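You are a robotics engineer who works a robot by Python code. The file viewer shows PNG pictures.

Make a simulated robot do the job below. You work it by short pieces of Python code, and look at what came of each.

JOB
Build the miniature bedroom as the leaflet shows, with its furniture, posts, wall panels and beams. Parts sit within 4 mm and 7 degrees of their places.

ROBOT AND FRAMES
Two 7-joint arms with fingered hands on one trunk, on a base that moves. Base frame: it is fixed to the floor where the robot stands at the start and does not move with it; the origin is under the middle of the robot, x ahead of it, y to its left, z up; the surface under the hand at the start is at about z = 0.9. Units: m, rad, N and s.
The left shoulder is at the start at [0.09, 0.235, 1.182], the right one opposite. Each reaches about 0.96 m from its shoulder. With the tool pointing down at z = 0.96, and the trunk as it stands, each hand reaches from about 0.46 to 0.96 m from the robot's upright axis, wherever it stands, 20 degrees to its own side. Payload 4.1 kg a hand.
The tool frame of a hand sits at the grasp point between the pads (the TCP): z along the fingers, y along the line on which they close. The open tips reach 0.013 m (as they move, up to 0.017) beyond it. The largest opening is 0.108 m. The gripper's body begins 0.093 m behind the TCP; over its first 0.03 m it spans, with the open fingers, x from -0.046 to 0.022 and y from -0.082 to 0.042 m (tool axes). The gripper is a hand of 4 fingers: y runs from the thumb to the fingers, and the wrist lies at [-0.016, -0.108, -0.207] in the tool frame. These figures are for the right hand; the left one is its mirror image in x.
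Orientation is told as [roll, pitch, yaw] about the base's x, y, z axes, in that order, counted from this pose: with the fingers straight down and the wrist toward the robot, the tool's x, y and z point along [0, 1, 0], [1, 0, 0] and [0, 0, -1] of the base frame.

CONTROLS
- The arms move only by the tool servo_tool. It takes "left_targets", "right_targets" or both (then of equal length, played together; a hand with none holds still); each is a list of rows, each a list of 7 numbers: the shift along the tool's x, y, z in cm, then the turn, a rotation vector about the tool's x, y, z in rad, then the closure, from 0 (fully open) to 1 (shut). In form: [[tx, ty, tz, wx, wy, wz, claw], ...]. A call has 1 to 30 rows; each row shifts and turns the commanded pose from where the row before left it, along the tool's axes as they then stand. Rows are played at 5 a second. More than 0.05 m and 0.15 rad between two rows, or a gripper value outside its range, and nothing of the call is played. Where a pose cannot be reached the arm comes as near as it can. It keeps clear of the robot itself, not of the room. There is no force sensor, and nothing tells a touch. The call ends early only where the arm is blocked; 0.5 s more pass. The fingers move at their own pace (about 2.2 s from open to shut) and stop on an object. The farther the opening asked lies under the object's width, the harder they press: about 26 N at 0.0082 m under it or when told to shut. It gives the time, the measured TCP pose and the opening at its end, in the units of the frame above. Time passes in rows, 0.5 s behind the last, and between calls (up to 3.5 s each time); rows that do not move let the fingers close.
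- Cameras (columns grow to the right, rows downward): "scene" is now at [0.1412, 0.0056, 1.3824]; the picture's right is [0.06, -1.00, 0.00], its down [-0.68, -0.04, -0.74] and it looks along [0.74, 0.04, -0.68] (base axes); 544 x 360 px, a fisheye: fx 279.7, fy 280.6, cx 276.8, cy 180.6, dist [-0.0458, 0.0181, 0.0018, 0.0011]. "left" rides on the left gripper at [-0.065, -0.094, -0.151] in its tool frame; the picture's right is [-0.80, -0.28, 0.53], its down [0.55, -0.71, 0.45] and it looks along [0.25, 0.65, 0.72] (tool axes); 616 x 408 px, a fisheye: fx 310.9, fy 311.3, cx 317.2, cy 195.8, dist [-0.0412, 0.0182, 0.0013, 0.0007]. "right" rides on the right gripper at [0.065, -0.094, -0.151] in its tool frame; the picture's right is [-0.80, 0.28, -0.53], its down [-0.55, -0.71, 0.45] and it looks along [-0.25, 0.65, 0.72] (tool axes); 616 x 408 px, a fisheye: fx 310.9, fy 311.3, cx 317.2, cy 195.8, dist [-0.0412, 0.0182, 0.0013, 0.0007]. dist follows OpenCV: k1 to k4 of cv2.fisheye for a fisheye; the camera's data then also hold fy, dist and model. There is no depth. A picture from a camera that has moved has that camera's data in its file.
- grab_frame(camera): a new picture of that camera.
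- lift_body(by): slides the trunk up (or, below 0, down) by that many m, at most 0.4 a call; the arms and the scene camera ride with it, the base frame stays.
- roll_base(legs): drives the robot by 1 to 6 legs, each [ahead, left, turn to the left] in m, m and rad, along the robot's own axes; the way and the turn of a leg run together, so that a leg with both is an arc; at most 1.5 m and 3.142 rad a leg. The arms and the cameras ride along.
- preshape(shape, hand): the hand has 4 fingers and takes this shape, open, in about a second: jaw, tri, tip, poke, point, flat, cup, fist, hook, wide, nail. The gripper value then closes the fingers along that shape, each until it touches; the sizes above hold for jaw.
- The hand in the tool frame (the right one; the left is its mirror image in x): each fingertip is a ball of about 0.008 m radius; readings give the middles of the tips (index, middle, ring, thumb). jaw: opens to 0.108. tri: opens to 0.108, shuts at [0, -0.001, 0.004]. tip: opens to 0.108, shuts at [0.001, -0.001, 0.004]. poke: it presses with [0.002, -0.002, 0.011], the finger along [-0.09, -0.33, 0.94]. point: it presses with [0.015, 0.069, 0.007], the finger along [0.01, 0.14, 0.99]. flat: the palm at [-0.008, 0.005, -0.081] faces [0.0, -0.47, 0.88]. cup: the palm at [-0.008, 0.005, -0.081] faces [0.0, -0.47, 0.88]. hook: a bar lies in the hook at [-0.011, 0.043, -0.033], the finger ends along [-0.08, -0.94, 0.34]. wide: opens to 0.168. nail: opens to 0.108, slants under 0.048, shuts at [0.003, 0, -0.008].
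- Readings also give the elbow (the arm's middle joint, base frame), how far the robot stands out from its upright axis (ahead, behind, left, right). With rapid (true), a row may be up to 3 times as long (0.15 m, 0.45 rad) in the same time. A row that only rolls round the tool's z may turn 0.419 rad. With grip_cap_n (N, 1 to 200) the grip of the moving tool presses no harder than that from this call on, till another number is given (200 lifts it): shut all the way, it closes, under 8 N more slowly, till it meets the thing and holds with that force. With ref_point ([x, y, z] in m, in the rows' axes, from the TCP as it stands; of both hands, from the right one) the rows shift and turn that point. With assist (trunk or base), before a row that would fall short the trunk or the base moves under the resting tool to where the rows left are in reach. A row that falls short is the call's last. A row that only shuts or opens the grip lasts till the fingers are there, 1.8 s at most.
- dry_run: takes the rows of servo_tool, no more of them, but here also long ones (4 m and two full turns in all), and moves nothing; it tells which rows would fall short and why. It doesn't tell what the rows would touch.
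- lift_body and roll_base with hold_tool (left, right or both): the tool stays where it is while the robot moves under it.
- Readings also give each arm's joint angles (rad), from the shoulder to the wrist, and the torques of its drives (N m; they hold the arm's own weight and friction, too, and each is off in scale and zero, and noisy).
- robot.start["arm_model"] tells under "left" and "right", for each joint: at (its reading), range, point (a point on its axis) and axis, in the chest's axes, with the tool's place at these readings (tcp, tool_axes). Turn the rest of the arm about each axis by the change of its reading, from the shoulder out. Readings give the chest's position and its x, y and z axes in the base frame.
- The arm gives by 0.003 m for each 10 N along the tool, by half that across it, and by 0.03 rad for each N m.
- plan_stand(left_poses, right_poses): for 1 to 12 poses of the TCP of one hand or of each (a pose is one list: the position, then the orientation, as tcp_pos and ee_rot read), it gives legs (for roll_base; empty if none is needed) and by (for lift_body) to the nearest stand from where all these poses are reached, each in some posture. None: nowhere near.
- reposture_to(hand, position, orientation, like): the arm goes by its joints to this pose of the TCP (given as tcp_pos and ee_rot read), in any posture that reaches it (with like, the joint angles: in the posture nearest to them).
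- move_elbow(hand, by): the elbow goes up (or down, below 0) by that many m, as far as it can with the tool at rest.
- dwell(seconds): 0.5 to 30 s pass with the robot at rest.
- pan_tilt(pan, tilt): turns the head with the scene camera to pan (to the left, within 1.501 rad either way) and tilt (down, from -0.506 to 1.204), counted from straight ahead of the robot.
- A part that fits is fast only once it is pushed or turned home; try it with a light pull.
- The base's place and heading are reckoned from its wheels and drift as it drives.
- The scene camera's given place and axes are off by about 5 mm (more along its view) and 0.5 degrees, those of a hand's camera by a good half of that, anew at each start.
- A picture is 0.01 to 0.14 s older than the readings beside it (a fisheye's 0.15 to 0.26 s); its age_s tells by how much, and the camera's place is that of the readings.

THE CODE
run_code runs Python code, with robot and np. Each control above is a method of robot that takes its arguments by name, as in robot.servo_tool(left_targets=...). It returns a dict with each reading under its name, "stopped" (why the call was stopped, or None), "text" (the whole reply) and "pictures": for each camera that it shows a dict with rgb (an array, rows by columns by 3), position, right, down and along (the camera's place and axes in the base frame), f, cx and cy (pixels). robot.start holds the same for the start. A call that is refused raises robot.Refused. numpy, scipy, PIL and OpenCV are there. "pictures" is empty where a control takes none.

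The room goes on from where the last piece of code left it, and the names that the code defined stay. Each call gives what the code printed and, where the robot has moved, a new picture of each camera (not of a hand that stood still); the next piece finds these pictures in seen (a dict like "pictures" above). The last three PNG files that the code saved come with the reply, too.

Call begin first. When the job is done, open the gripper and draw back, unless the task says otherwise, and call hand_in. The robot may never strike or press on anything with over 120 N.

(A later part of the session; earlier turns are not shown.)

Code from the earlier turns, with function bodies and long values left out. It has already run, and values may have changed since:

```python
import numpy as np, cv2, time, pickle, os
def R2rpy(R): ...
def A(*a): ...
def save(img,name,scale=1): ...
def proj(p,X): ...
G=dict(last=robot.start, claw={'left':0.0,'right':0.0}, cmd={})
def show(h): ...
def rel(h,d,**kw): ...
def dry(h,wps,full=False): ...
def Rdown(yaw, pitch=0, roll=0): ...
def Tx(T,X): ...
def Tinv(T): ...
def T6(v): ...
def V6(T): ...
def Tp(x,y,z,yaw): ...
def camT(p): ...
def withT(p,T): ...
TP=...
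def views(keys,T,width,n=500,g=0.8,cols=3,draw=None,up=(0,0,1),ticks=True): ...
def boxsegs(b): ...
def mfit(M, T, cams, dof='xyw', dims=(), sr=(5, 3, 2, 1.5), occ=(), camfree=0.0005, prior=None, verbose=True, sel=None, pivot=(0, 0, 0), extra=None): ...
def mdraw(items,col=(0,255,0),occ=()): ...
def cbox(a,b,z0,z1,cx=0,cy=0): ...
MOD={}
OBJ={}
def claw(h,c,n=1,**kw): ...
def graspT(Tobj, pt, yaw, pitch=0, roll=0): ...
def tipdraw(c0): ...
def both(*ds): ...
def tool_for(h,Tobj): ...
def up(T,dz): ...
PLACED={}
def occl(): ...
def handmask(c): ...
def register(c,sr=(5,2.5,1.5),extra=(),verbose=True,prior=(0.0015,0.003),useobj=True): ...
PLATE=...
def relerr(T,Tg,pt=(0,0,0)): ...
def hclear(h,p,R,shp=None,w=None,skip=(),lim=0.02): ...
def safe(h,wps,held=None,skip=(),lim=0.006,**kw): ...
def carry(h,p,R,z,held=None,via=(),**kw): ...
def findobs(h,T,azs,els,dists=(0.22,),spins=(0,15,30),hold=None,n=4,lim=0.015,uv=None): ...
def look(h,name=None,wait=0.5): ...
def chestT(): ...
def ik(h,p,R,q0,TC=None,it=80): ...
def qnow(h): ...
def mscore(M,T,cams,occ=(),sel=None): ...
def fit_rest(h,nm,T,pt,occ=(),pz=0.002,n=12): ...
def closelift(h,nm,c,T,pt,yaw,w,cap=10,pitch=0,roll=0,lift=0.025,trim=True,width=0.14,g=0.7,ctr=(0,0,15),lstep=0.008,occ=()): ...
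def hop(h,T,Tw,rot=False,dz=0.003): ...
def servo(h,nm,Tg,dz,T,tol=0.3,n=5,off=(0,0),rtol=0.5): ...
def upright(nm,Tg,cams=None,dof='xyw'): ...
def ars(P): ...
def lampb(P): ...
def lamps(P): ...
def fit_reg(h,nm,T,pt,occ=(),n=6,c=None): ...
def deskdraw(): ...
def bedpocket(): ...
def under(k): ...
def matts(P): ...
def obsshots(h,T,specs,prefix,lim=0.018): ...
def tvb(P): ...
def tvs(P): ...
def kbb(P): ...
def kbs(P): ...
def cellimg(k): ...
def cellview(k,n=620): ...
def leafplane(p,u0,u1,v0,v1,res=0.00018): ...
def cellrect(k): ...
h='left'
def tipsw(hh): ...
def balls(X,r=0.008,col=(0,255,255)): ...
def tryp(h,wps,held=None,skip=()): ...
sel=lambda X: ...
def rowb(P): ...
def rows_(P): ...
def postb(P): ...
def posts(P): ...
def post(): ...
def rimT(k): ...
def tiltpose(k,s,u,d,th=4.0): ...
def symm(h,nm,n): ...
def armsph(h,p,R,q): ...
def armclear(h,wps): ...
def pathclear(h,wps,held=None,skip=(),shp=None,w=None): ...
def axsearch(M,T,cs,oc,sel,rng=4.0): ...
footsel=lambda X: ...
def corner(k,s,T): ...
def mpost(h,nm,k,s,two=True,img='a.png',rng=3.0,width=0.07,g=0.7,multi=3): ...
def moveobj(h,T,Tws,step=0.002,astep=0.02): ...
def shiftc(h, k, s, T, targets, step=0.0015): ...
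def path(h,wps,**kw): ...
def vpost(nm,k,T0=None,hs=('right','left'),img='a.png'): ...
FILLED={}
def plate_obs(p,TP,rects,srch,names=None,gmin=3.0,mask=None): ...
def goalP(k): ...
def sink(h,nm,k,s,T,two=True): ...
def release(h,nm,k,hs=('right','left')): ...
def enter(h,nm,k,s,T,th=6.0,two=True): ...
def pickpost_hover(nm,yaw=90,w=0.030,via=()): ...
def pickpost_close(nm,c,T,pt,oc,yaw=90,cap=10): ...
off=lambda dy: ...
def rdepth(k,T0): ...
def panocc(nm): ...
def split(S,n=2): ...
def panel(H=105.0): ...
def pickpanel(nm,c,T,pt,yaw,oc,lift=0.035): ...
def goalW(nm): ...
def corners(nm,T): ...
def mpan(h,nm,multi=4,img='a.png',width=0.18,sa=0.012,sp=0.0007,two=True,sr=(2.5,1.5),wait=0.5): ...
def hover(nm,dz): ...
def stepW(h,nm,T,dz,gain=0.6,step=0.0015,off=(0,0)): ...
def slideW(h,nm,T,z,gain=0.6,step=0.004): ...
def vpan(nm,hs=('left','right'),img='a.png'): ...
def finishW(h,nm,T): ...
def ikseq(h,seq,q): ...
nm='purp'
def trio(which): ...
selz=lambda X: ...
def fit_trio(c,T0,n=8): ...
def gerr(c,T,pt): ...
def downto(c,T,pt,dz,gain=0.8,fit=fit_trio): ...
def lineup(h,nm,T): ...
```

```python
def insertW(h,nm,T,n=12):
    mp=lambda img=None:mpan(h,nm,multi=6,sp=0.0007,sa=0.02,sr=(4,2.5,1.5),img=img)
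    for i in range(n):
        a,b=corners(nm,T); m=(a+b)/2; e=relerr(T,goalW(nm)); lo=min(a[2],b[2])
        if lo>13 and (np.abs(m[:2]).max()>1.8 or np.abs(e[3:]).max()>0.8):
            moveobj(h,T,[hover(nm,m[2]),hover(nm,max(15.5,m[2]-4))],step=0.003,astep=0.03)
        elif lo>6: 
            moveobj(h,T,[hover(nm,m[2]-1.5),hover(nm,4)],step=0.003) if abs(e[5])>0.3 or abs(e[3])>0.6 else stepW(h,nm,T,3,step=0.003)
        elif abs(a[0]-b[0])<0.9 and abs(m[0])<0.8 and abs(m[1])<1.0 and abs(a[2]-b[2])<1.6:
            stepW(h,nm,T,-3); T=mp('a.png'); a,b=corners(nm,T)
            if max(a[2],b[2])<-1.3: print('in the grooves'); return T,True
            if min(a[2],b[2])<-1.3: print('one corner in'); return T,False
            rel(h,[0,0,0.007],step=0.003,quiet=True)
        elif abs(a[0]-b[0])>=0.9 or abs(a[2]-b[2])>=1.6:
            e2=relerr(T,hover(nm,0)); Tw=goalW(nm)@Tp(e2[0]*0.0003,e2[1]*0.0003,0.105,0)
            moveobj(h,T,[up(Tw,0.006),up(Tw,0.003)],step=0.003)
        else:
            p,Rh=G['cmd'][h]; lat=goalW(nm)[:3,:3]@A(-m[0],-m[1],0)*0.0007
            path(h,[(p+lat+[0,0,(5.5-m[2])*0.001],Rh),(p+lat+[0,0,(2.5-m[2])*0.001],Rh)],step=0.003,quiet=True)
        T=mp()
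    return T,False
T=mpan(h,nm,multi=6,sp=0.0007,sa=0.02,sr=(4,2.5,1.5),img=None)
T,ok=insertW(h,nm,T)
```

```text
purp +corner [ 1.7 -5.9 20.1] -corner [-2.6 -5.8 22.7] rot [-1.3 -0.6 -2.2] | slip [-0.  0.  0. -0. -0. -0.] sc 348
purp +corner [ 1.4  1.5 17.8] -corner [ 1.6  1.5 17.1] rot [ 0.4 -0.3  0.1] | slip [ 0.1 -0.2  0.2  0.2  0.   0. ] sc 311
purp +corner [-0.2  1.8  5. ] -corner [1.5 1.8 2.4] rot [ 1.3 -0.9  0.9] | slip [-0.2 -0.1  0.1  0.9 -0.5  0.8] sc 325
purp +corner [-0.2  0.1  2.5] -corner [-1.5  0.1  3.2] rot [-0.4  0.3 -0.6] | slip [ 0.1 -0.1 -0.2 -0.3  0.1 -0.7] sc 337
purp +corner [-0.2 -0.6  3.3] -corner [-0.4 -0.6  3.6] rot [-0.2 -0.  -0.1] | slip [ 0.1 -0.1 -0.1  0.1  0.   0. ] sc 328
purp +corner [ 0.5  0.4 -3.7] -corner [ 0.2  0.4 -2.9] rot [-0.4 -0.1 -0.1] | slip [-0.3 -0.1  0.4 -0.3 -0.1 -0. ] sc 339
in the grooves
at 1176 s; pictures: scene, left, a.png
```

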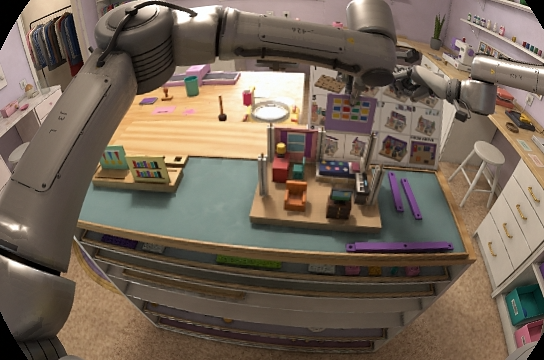

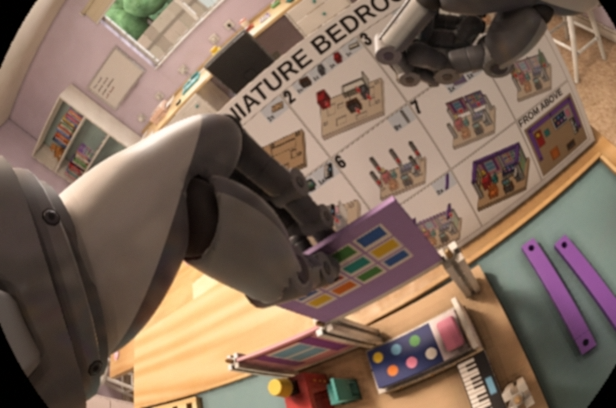

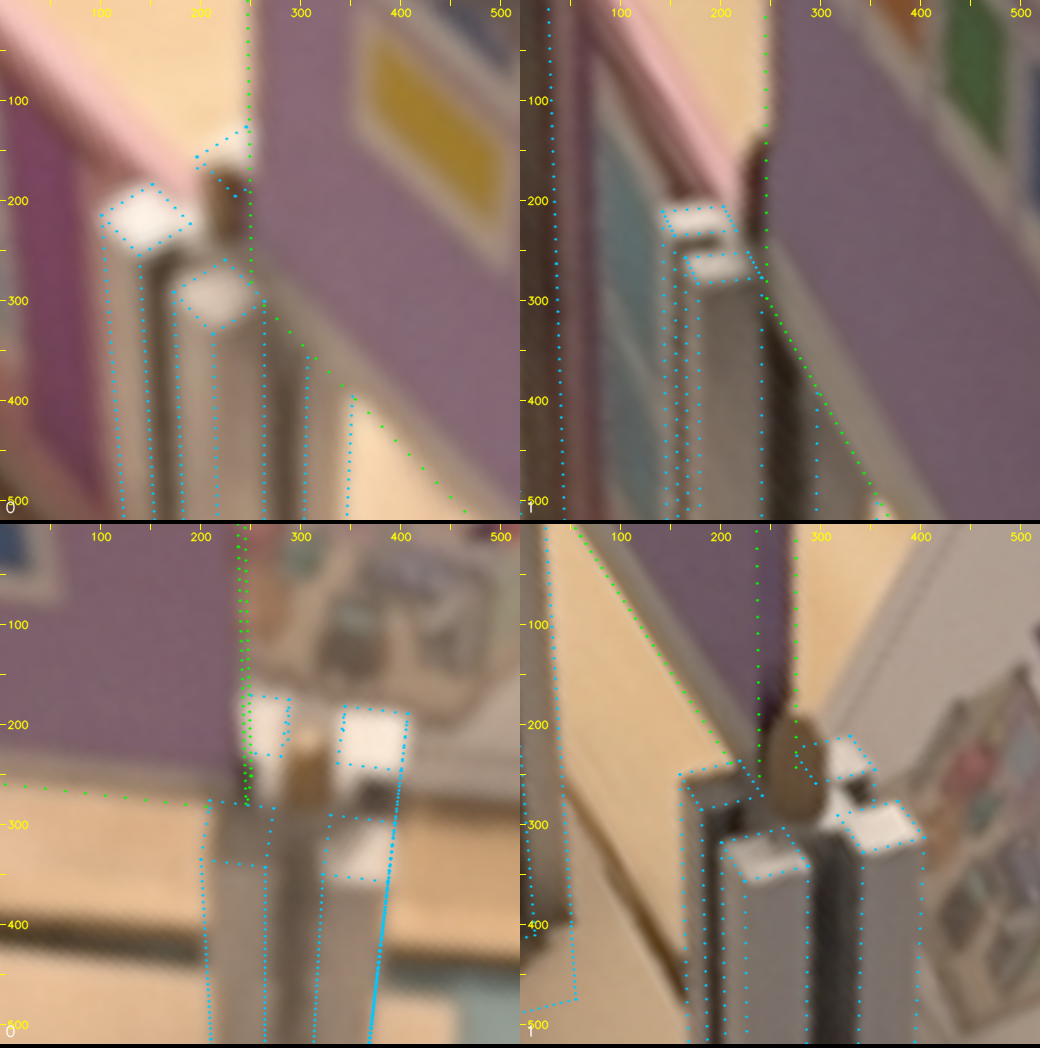

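```python
def downW(h,nm,T):
    Tg=goalW(nm)
    for z in (88,68,45,20,4):
        hc=hclear(h,G['cmd'][h][0]+[0,0,(z-relerr(T,Tg)[2])*0.001],G['cmd'][h][1],skip=(nm,)); print(hc,end=' ')
        if hc and min(hc.values())<3: return T,False
        slideW(h,nm,T,z); T=mpan(h,nm,multi=3); e=relerr(T,Tg,(0,0,90)); print('   grip',np.round(e,1),G['last'][h+'_joint torques'][:4])
        if abs(e[2]-z)>3 or np.abs(e[3:]).max()>1.6: return T,False
    return T,True
T,ok=downW(h,nm,T)
if ok: T=finishW(h,nm,T)
```

```text
{} purp +corner [  0.4  -0.4 -17.5] -corner [ -0.2  -0.4 -17. ] rot [-0.2 -0.3 -0.3] | slip [ 0.5  0.  -0.5  0.2 -0.1 -0.1] sc 308
   grip [-0.4 -0.  87.7 -0.2 -0.3 -0.3] [26.73, 8.2, 8.57, -3.47]
{} purp +corner [  1.   -0.6 -38. ] -corner [  0.3  -0.6 -37.2] rot [-0.4  0.  -0.3] | slip [ 0.5  0.1 -0.4 -0.1  0.3 -0. ] sc 265
   grip [ 0.7  0.1 67.4 -0.4  0.  -0.3] [26.9, 8.84, 8.74, -3.06]
{} purp +corner [  1.7  -1.2 -63. ] -corner [ -0.1  -1.1 -59.9] rot [-1.5  0.2 -0.9] | slip [ 0.5  0.1 -0.5 -1.2  0.1 -0.6] sc 232
   grip [ 1.1  1.2 43.5 -1.5  0.2 -0.9] [27.09, 8.37, 9.01, -2.98]
{} purp +corner [  1.3  -1.5 -85.3] -corner [  0.3  -1.5 -83.3] rot [-1.  -0.  -0.5] | slip [ 0.1  0.4 -0.2  0.6 -0.2  0.4] sc 237
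   grip [ 0.7  0.1 20.7 -1.  -0.  -0.5] [27.4, 8.14, 9.05, -2.97]
{} purp +corner [   0.8    0.1 -101. ] -corner [  0.2   0.1 -99.7] rot [-0.6 -0.2 -0.3] | slip [-0.1  0.9  0.   0.4 -0.1  0.2] sc 206
   grip [ 0.1  1.1  4.6 -0.6 -0.2 -0.3] [26.95, 7.53, 8.89, -2.87]
left pos [ 0.7093 -0.1389  1.0266] rpy(deg) [ 1.7 -5.2 -2.3] w 0.0004 | err mm [0.7 1.7 1.7] deg [-0.2 -0.2 -0.3]
purp +corner [   0.1   -1.4 -107.6] -corner [  -1.2   -1.4 -104.6] rot [-1.5  0.6 -0.7] | slip [ 0.2 -0.8 -0.4 -0.9  0.8 -0.4] sc 122
[25.27, 7.19, 8.1, -2.34, -1.2, -0.03, 0.0]
purp final [ 0.9  -0.14 -1.53  0.1   0.29 -0.35] top [ 1.42 -0.33 -1.54]
at 1193 s; pictures: scene, left, a.png
```

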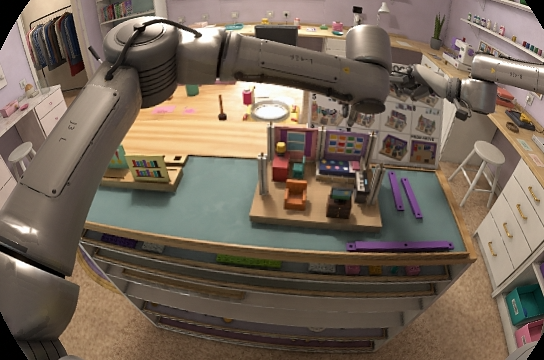

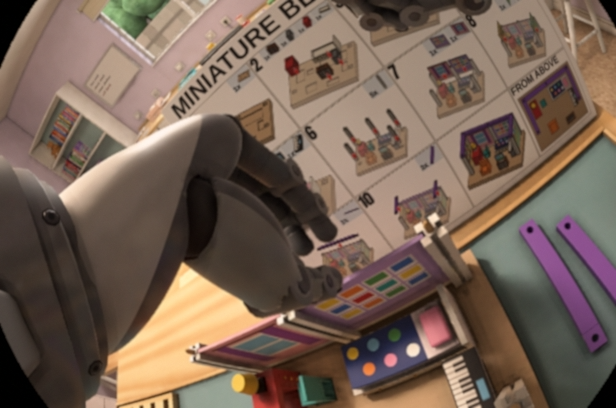

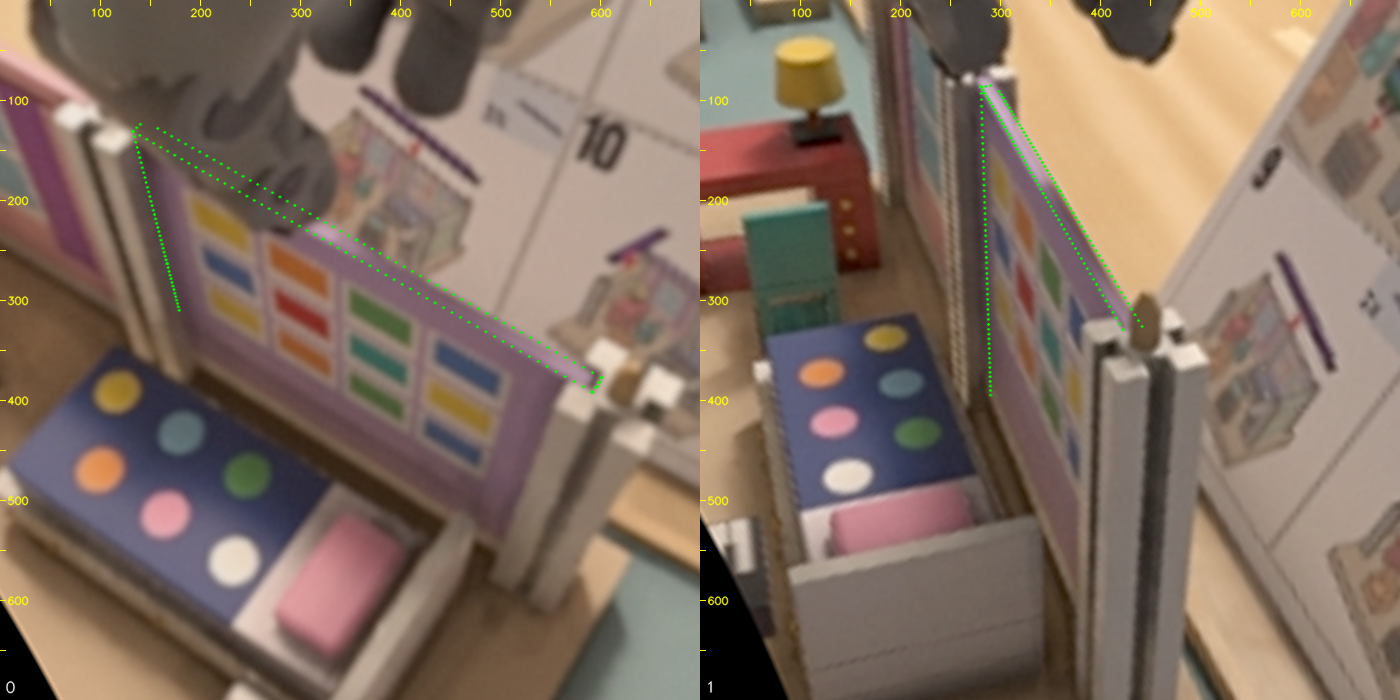

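```python
PLACED.pop('purp'); oc=occl()+[(PLATE,TP)]
T=mfit(MOD['purp'],up(goalW('purp'),0.0002),G['fitcams'],'xyvw',sr=(2,1.5),camfree=0.0005,prior=[0.001]*3+[0.008]*3,occ=oc,pivot=(0,0,50)); print(np.round(relerr(T,goalW('purp')),2)); PLACED['purp']=T
nm='green'; Tg=goalW(nm); pt=(0,-0.7,92)
def bx2(P): return [cbox(3.8,114.4,0,103.8,0,0),cbox(3.8,114.4,0,103.8,-44,-150.5)]
TR=dict(P={},boxes=bx2,segs=lambda P:split(sum([boxsegs(b) for b in bx2(P)],[])))
p,R=graspT(OBJ[nm],pt,0)
carry(h,p+[0,0,0.03],R,1.11,via=[(A(0.68,0.15,1.12),Rdown(0))])
c=look(h); c['mask']=handmask(c); T=fit_trio(c,OBJ[nm],10); print(np.round(gerr(c,T,pt),1),G['last']['left_gripper_width'])
save(views([c],Tx(T,A(-0.01,-0.06,0.08)),0.3,n=1000,cols=1,g=0.8,draw=both(mdraw([(TR,T)]),tipdraw(c))),'a.png')
```

```text
fit [ 707.9 -141.   932.9] [-0.  -0.  -4.6] sd {'x': 0.08, 'y': 0.26, 'v': 0.06, 'w': 0.09} {} n/med [(104, 0.15), (179, 0.13)]
[ 0.54 -0.45  0.2   0.   -0.03 -0.4 ]
left clear {'green': 15.5}
left pos [0.6718 0.5063 1.0378] rpy(deg) [-0.1  0.1 -1.4] w 0.0168 | err mm [2.8 0.9 0.6] deg [-0.1  0.1 -0. ]
multi [223, 223, 149, 142, 141, 141, 134, 133, 112, 101] [666.2 507.1 911.5] [ 0. -0. -1.]
fit [666.2 507.1 911.5] [ 0. -0. -1.] sd {'x': 0.15, 'y': 0.07, 'z': 0.29, 'w': 0.04} {} n/med [(340, 0.25)]
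[-1.4 -3.3 30.8] 0.0168
at 1202 s; pictures: scene, left, a.png
```

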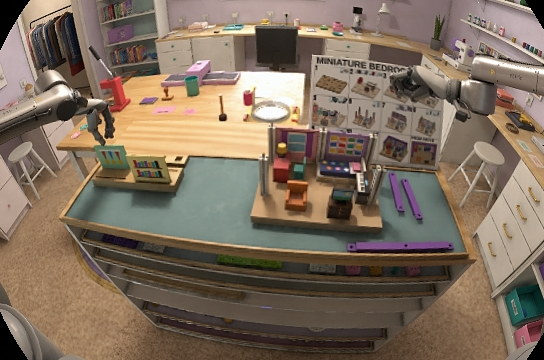

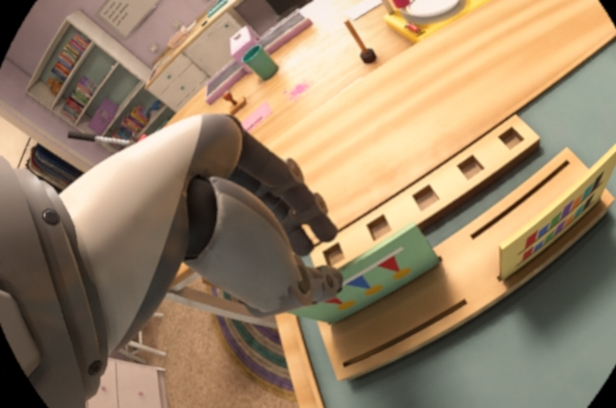

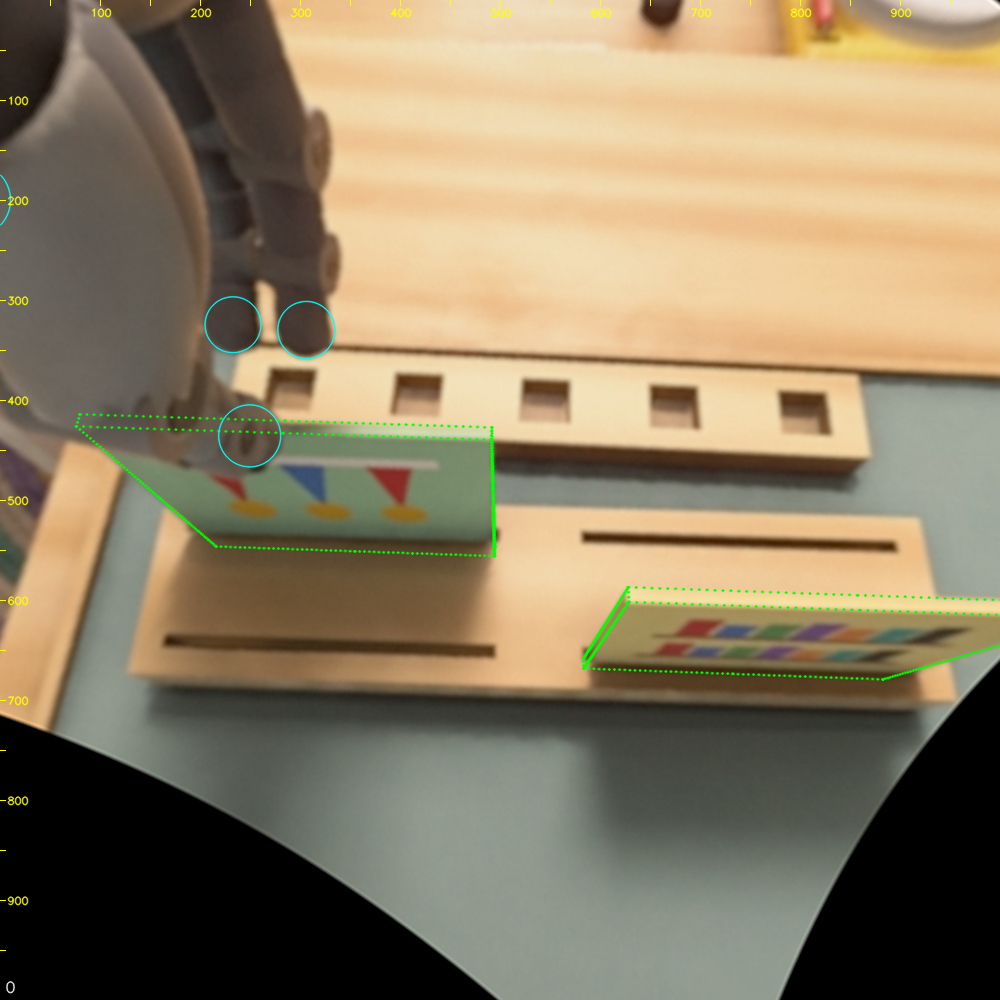

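```python
pt=(0.5,-0.7,92)
c,T=downto(c,T,pt,0.02); c,T=downto(c,T,pt,0.0,gain=0.6)
oc=panocc(nm); OBJ['yel']=T@Tp(-0.044,-0.1505,0,0)
closelift(h,nm,c,T,pt,0,0.004,cap=14,lift=0.035,trim=False,width=0.15,ctr=(0,-10,65),g=0.8,occ=oc,lstep=0.006)
hold=tool_for(h,Tg); print(np.degrees(R2rpy(hold[1])),hclear(h,*hold,skip=(nm,)))
obs=findobs('right',Tx(Tg,A(0,0,0.11)),(12,18),(20,28),(0.26,0.23),spins=(15,0,30),hold=hold,n=14,lim=0.018)
```

```text
multi [206, 206, 205, 123] [667.1 506.7 910.6] [ 0. -0. -1.]
fit [667.  506.8 910.7] [ 0. -0. -1.] sd {'x': 0.1, 'y': 0.06, 'z': 0.21, 'w': 0.03} {} n/med [(329, 0.24)]
  grasp point in tool [-0.2 -1.3 19.4]
multi [195, 195, 139, 136] [667.3 505.2 909.9] [ 0. -0. -1.]
fit [667.4 505.2 909.7] [ 0. -0. -1.] sd {'x': 0.15, 'y': 0.06, 'z': 0.24, 'w': 0.04} {} n/med [(299, 0.26)]
  grasp point in tool [-0.6  0.4  1.4]
  width 0.0062
multi [93, 81, 81, 80, 80, 80, 80, 77] [666.4 504.8 910.7] [0.2 1.8 0. ]
  tips in obj [[7.0, -8.5, 93.4], [7.5, 8.8, 93.2], [-8.3, 27.2, 166.8], [-8.1, -1.2, 93.7]]
multi [153, 145, 145, 145, 134, 114] [666.2 505.2 947.6] [0.2 2.4 3.1]
  slip [-0.7  0.1  0.4 -0.   0.7  3. ] width 0.0052
[  0.2313  -2.2014 -98.1645] {}
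(12, 20, 0.26, 15) cl 130 hh 91 tcp [ 0.568 -0.335  1.101] rpy [ -4. -47.  -4.] wrist [ 0.342 -0.323  1.163] cam [ 0.402 -0.249  1.132] zmin 1.066
(12, 28, 0.26, 15) cl 134 hh 85 tcp [ 0.577 -0.333  1.114] rpy [ -6. -40.  -2.] wrist [ 0.362 -0.318  1.206] cam [ 0.416 -0.246  1.165] zmin 1.084
(18, 20, 0.26, 15) cl 136 hh 91 tcp [ 0.582 -0.342  1.101] rpy [ -4. -47.   2.] wrist [ 0.357 -0.353  1.163] cam [ 0.408 -0.274  1.132] zmin 1.066
(18, 28, 0.26, 15) cl 140 hh 85 tcp [ 0.591 -0.339  1.114] rpy [ -6. -40.   4.] wrist [ 0.376 -0.347  1.206] cam [ 0.422 -0.269  1.165] zmin 1.084
(12, 20, 0.23, 15) cl 118 hh 72 tcp [ 0.595 -0.329  1.091] rpy [ -4. -47.  -4.] wrist [ 0.37  -0.317  1.152] cam [ 0.429 -0.243  1.121] zmin 1.055
(12, 28, 0.23, 15) cl 121 hh 69 tcp [ 0.602 -0.327  1.1  ] rpy [ -6. -40.  -2.] wrist [ 0.387 -0.313  1.192] cam [ 0.442 -0.24   1.151] zmin 1.070
(18, 20, 0.23, 15) cl 124 hh 73 tcp [ 0.609 -0.333  1.091] rpy [ -4. -47.   2.] wrist [ 0.384 -0.344  1.152] cam [ 0.435 -0.265  1.121] zmin 1.055
(18, 28, 0.23, 15) cl 127 hh 69 tcp [ 0.616 -0.331  1.1  ] rpy [ -6. -40.   4.] wrist [ 0.401 -0.339  1.192] cam [ 0.447 -0.261  1.151] zmin 1.070
at 1211 s; pictures: scene, left, b.png
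```

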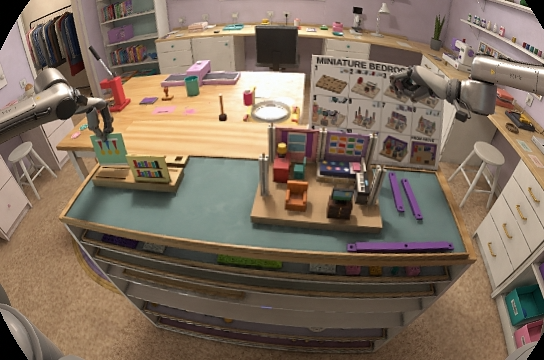

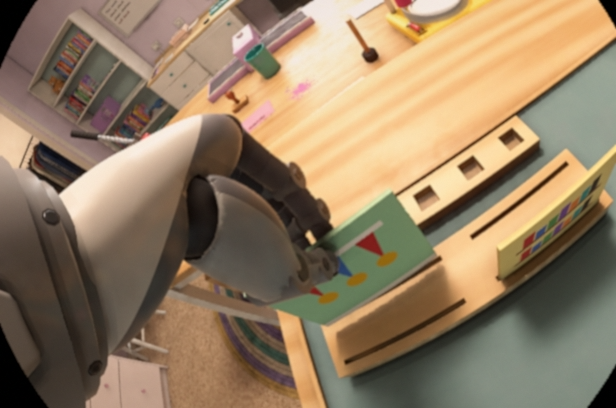

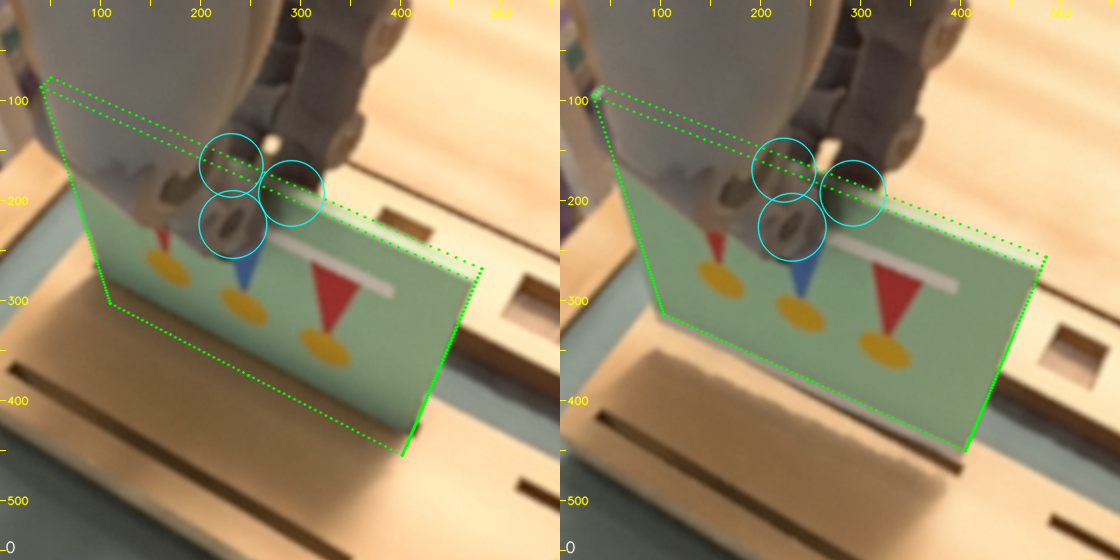

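```python
po,Ro=obs[1]
w=[(A(0.70,-0.36,1.13),Rdown(30,-38)),(po,Ro)]
if not tryp('right',w): raise RuntimeError
safe('right',w,lim=0.02,step=0.025,astep=0.1); print(qnow('right'),G['last']['right_elbow'])
p0,Ra=G['cmd'][h]
p,R=tool_for(h,hover(nm,30))
safe(h,[(A(p0[0],p0[1],1.15),None,0.015),(A(0.64,0.28,1.18),Rdown(-15)),(A(0.62,0.0,1.185),Rdown(-60)),(p+[0,0,0.015],R),(p,R,0.008)],held=nm,step=0.02,astep=0.08)
print(qnow(h),G['last']['left_elbow'])
T=mpan(h,nm,multi=16,sp=0.0015,sa=0.025,sr=(4,2.5,1.5)); print(G['last']['left_fingertips'],G['last']['left_gripper_width'])
print(dry(h,[tool_for(h,hover(nm,10)),tool_for(h,Tg)]))
```

```text
{} 4 every row is in reach
right clear {}
right pos [ 0.575  -0.3347  1.1142] rpy(deg) [ -5.3 -39.7  -2.8] w 0.0002 | err mm [-1.5 -1.9 -0.2] deg [ 0.8 -0.2 -0.1]
[ 1.812  1.719 -1.653  2.459 -2.683  1.131 -1.538] [0.1776, -0.5824, 1.3217]
left clear {'held-p4': 16.8, 'held-p3': 17.0}
left pos [ 0.6437 -0.1942  1.1616] rpy(deg) [  0.2  -2.  -98.1] w 0.0050 | err mm [ 2.5  1.7 -1.7] deg [ 0.2 -0.   0. ]
[ 1.827  0.321 -1.072  1.066  2.046 -1.265 -0.552] [0.4596, 0.1787, 1.2915]
green +corner [-8.3  0.8 30.4] -corner [-4.4  0.8 28.4] rot [1.  2.4 1.9] | slip [-1.2  0.6  0.2  0.5  2.4  2. ] sc 359
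[[-0.0094, 0.009, 0.0026], [0.0089, 0.0078, 0.0026], [0.0273, -0.0044, -0.0715], [-0.0013, -0.0069, 0.0013]] 0.0055
every row is in reach
left fingertips at the last pose, as now bent (base frame): [[0.631, -0.203, 1.025], [0.649, -0.205, 1.025], [0.67, -0.191, 1.098], [0.642, -0.189, 1.025]]
at 1226 s; pictures: scene, right, left, a.png
```

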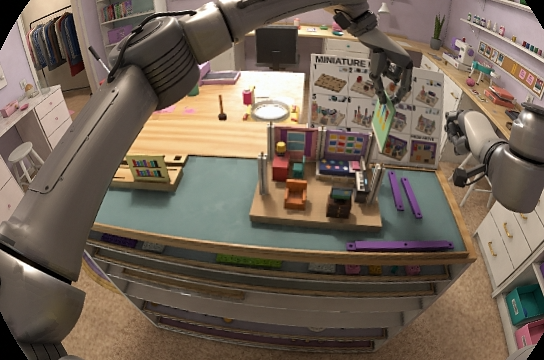

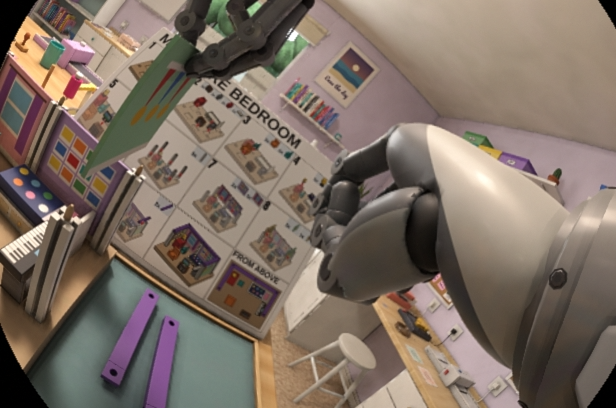

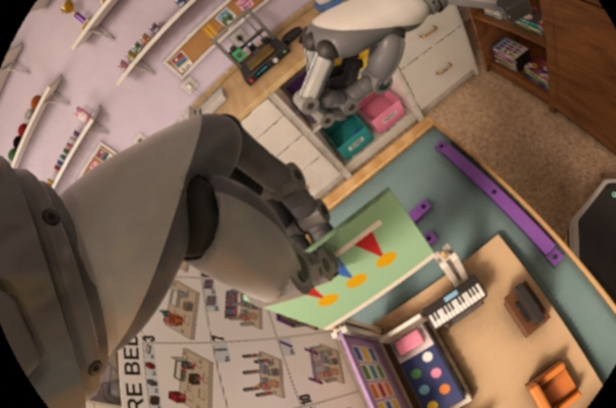

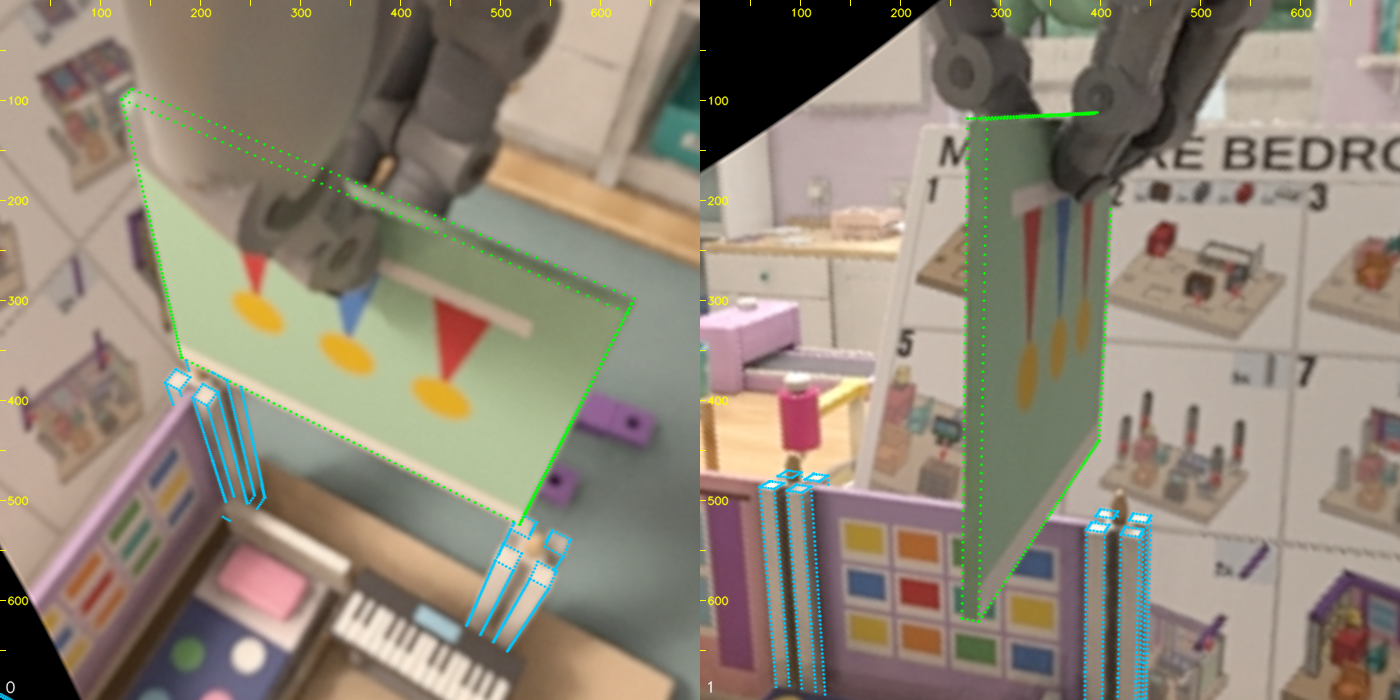

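```python
T,ok=insertW(h,nm,T)
```

```text
green +corner [ 0.9 -1.4 25.2] -corner [ 0.5 -1.4 25.6] rot [-0.2  0.2 -0.2] | slip [ 0.5  0.  -0.7  0.   0.1  0.2] sc 317
green +corner [-0.6 -0.5  3.6] -corner [-1.1 -0.5  3.7] rot [-0.   0.1 -0.2] | slip [ 0.1 -0.2  0.2  0.3  0.   0.1] sc 323
green +corner [ 0.5 -0.5  2.4] -corner [ 0.1 -0.5  2.3] rot [ 0.   0.1 -0.2] | slip [-0.2  0.1  0.1 -0.1 -0.1 -0. ] sc 319
green +corner [ 0.7  1.3 -1.4] -corner [ 0.5  1.3 -3.6] rot [ 1.1 -0.1 -0.1] | slip [-0.2  0.   0.3  1.  -0.2  0.2] sc 324
in the grooves
at 1235 s; pictures: scene, left, a.png
```

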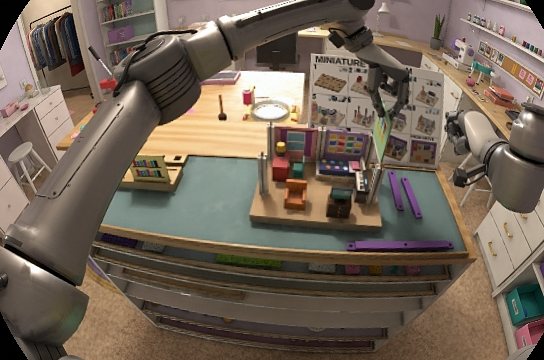

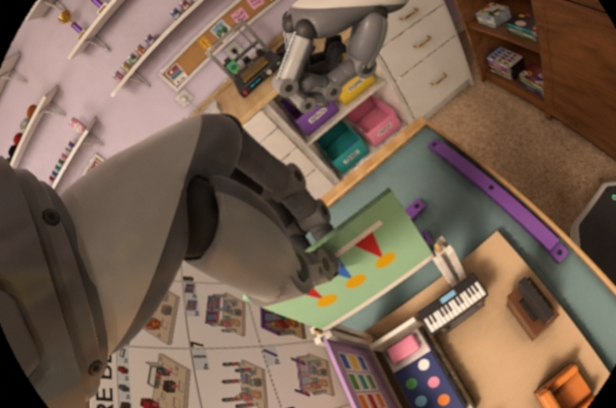

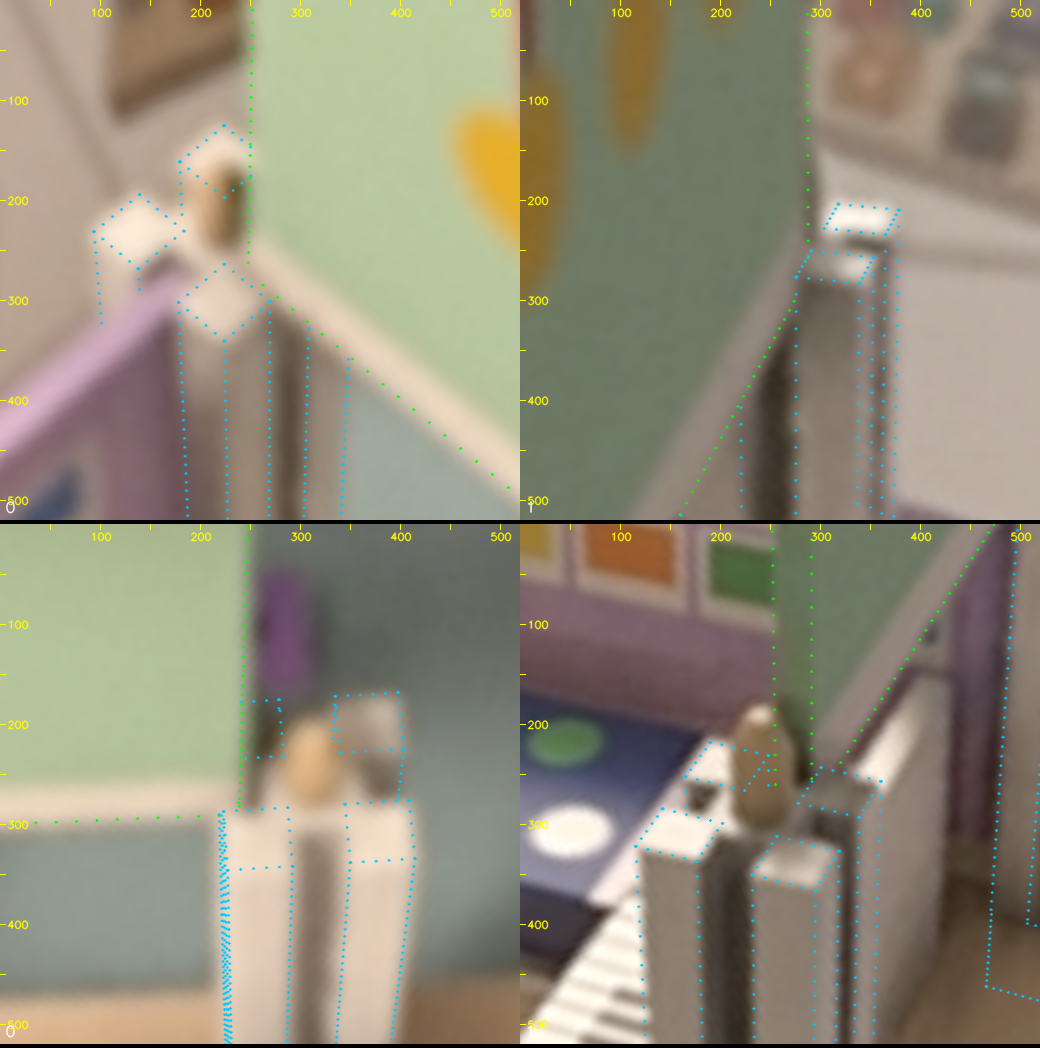

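```python
rel(h,Tg[:3,:3]@A(-0.0003,-0.0016,0.0),step=0.001,quiet=True); T=mpan(h,nm,multi=5,img=None)
a,b=corners(nm,T)
if abs(a[1])<0.9:
    rel(h,[0,0,-0.003],step=0.0015,quiet=True); T=mpan(h,nm,multi=5)
```

```text
green +corner [ 0.7  3.6 -2.8] -corner [-0.6  3.6 -2.1] rot [-0.3  0.1 -0.6] | slip [ 0.  -0.1 -0.5 -1.4  0.1 -0.6] sc 297
at 1236 s; pictures: scene
```

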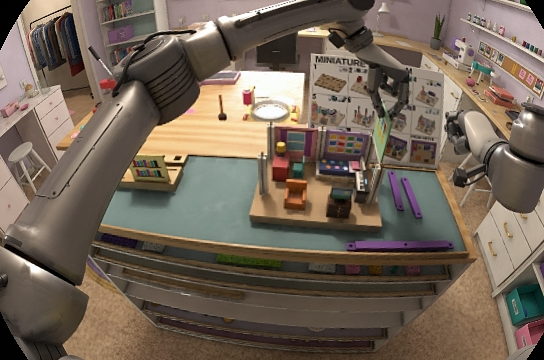

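```python
show(h)
cs,T=G['meas']; M=MOD[nm]; oc=occl()+[(PLATE,TP)]
dr=both(mdraw([(M,T)],occ=oc),mdraw([(MOD[v],PLACED[v],(0,200,255)) for v in FILLED.values()],occ=[(M,T)]+occl()))
save(views(cs,Tx(T,A(0,0,0.025)),0.2,n=800,cols=2,g=0.7,draw=dr),'a.png')
print(G['text'][:0],[ (c['cam'],np.round(c['position'],4)) for c in cs])
```

```text
left pos [ 0.6427 -0.1971  1.1302] rpy(deg) [  -0.6   -4.6 -100.4] w 0.0051 | err mm [ 1.   1.  -0.3] deg [ 0.1  0.  -0.3]
 [('left', array([ 0.6017, -0.0819,  1.2737])), ('right', array([ 0.4137, -0.2494,  1.1703]))]
at 1236 s; pictures: a.png
```

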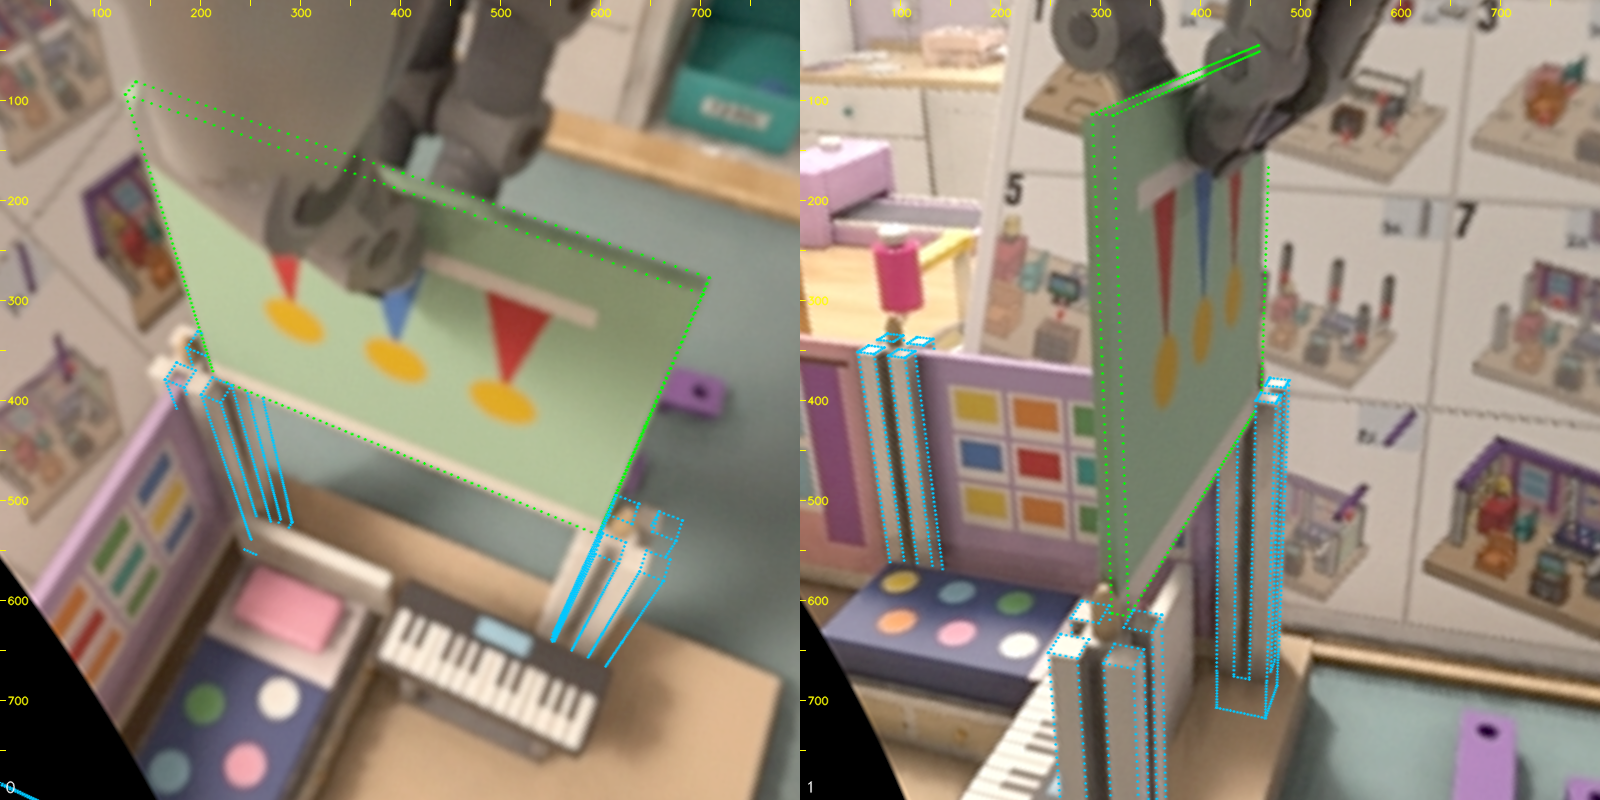

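```python
_register=register; LASTREG={}
def regscore(c,extra=()):
    oc=occl()+list(extra)+[(PLATE,TP)]
    return sum(mscore(MOD[k],T,[c],[(MOD[j],PLACED[j]) for j in PLACED if j!=k]+list(extra)+[(PLATE,TP)]) for k,T in PLACED.items() if k[0]=='p' or k in('desk','bed','arm','dresser','kb'))
def register(c,extra=(),verbose=True,**kw):
    T0=camT(c); cand=[]
    if c['cam'] in LASTREG:
        c1=_register(withT(c,T0@LASTREG[c['cam']]),sr=(2.5,1.5),extra=extra,verbose=False); cand.append((regscore(c1,extra),c1))
    c1=_register(dict(c),extra=extra,verbose=False); cand.append((regscore(c1,extra),c1))
    if len(cand)==1 or np.linalg.norm(proj(cand[0][1],Tx(TP,A(-0.06,0,0.05)))-proj(c1,Tx(TP,A(-0.06,0,0.05))))>1.0:
        rng=np.random.default_rng(0)
        for i in range(4):
            c1=_register(withT(c,T0@T6(np.r_[rng.normal(0,0.0015,2),0,rng.normal(0,0.004,3)])),sr=(3,1.5),extra=extra,verbose=False); cand.append((regscore(c1,extra),c1))
    cand.sort(key=lambda x:-x[0]); c1=cand[0][1]; LASTREG[c['cam']]=Tinv(T0)@camT(c1); c['mask']=c1['mask']; c1['regscore']=cand[0][0]
    if verbose: print('reg',c['cam'],[int(x[0]) for x in cand],np.round(V6(LASTREG[c['cam']])*([1000]*3+[57.3]*3),2))
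    return c1
t0=time.time(); register(look('left',wait=0),extra=[(M,T)]); register(look('right',wait=0),extra=[(M,T)]); print(time.time()-t0)
T=mpan(h,nm,multi=8,sr=(4,2.5,1.5))
```

```text
reg left [680, 382, 381, 369, 353] [ 2.55 -1.17 -0.28  0.34  0.1   0.06]
reg right [951, 951, 950, 947, 946] [ 0.39  0.77 -0.28 -0.16  0.09  0.04]
11.032085180282593
green +corner [ 0.7 -1.9 -3.1] -corner [-0.8 -1.8 -2.3] rot [-0.4 -0.1 -0.8] | slip [-0.   0.   0.5  0.1  0.  -0.1] sc 337
at 1237 s; pictures: scene, a.png
```

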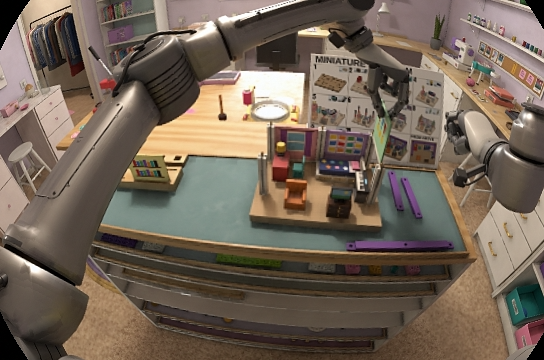

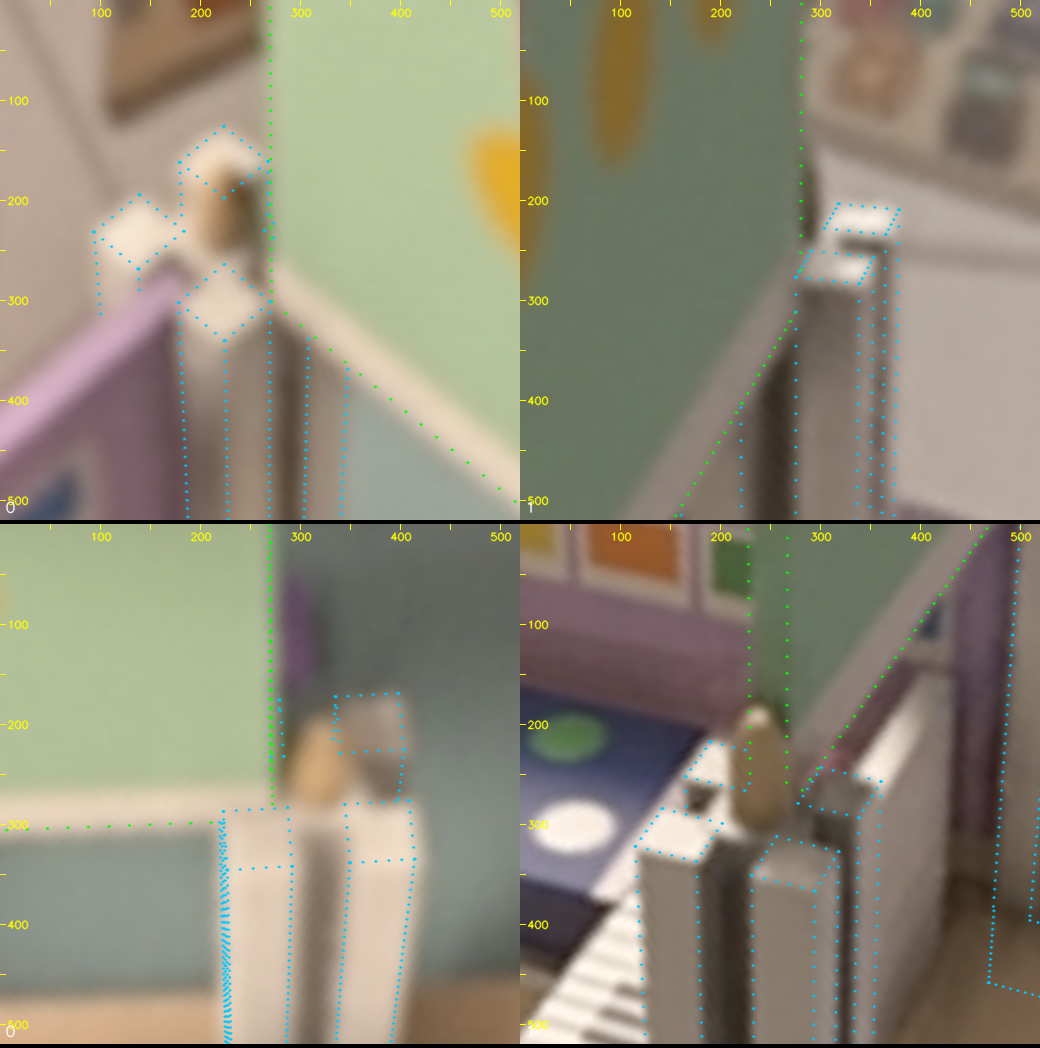

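```python
p0,Rh=G['cmd'][h]; lat=Tg[:3,:3]@A(0,0.0009,0)
path(h,[(p0+lat+[0,0,-0.0006],Rh),(p0+lat+[0,0,-0.004],Rh)],step=0.0012,quiet=True); T=mpan(h,nm,multi=6,sr=(4,2.5,1.5)); print(G['last']['left_joint torques'])
```

```text
green +corner [ 0.4 -1.  -7.4] -corner [-0.8 -1.  -6.9] rot [-0.3  0.1 -0.6] | slip [ 0.3 -0.  -0.4  0.1  0.1  0.2] sc 327
[28.48, 7.93, 8.72, -0.05, -0.39, 0.75, 0.04]
at 1238 s; pictures: scene, left, a.png
```

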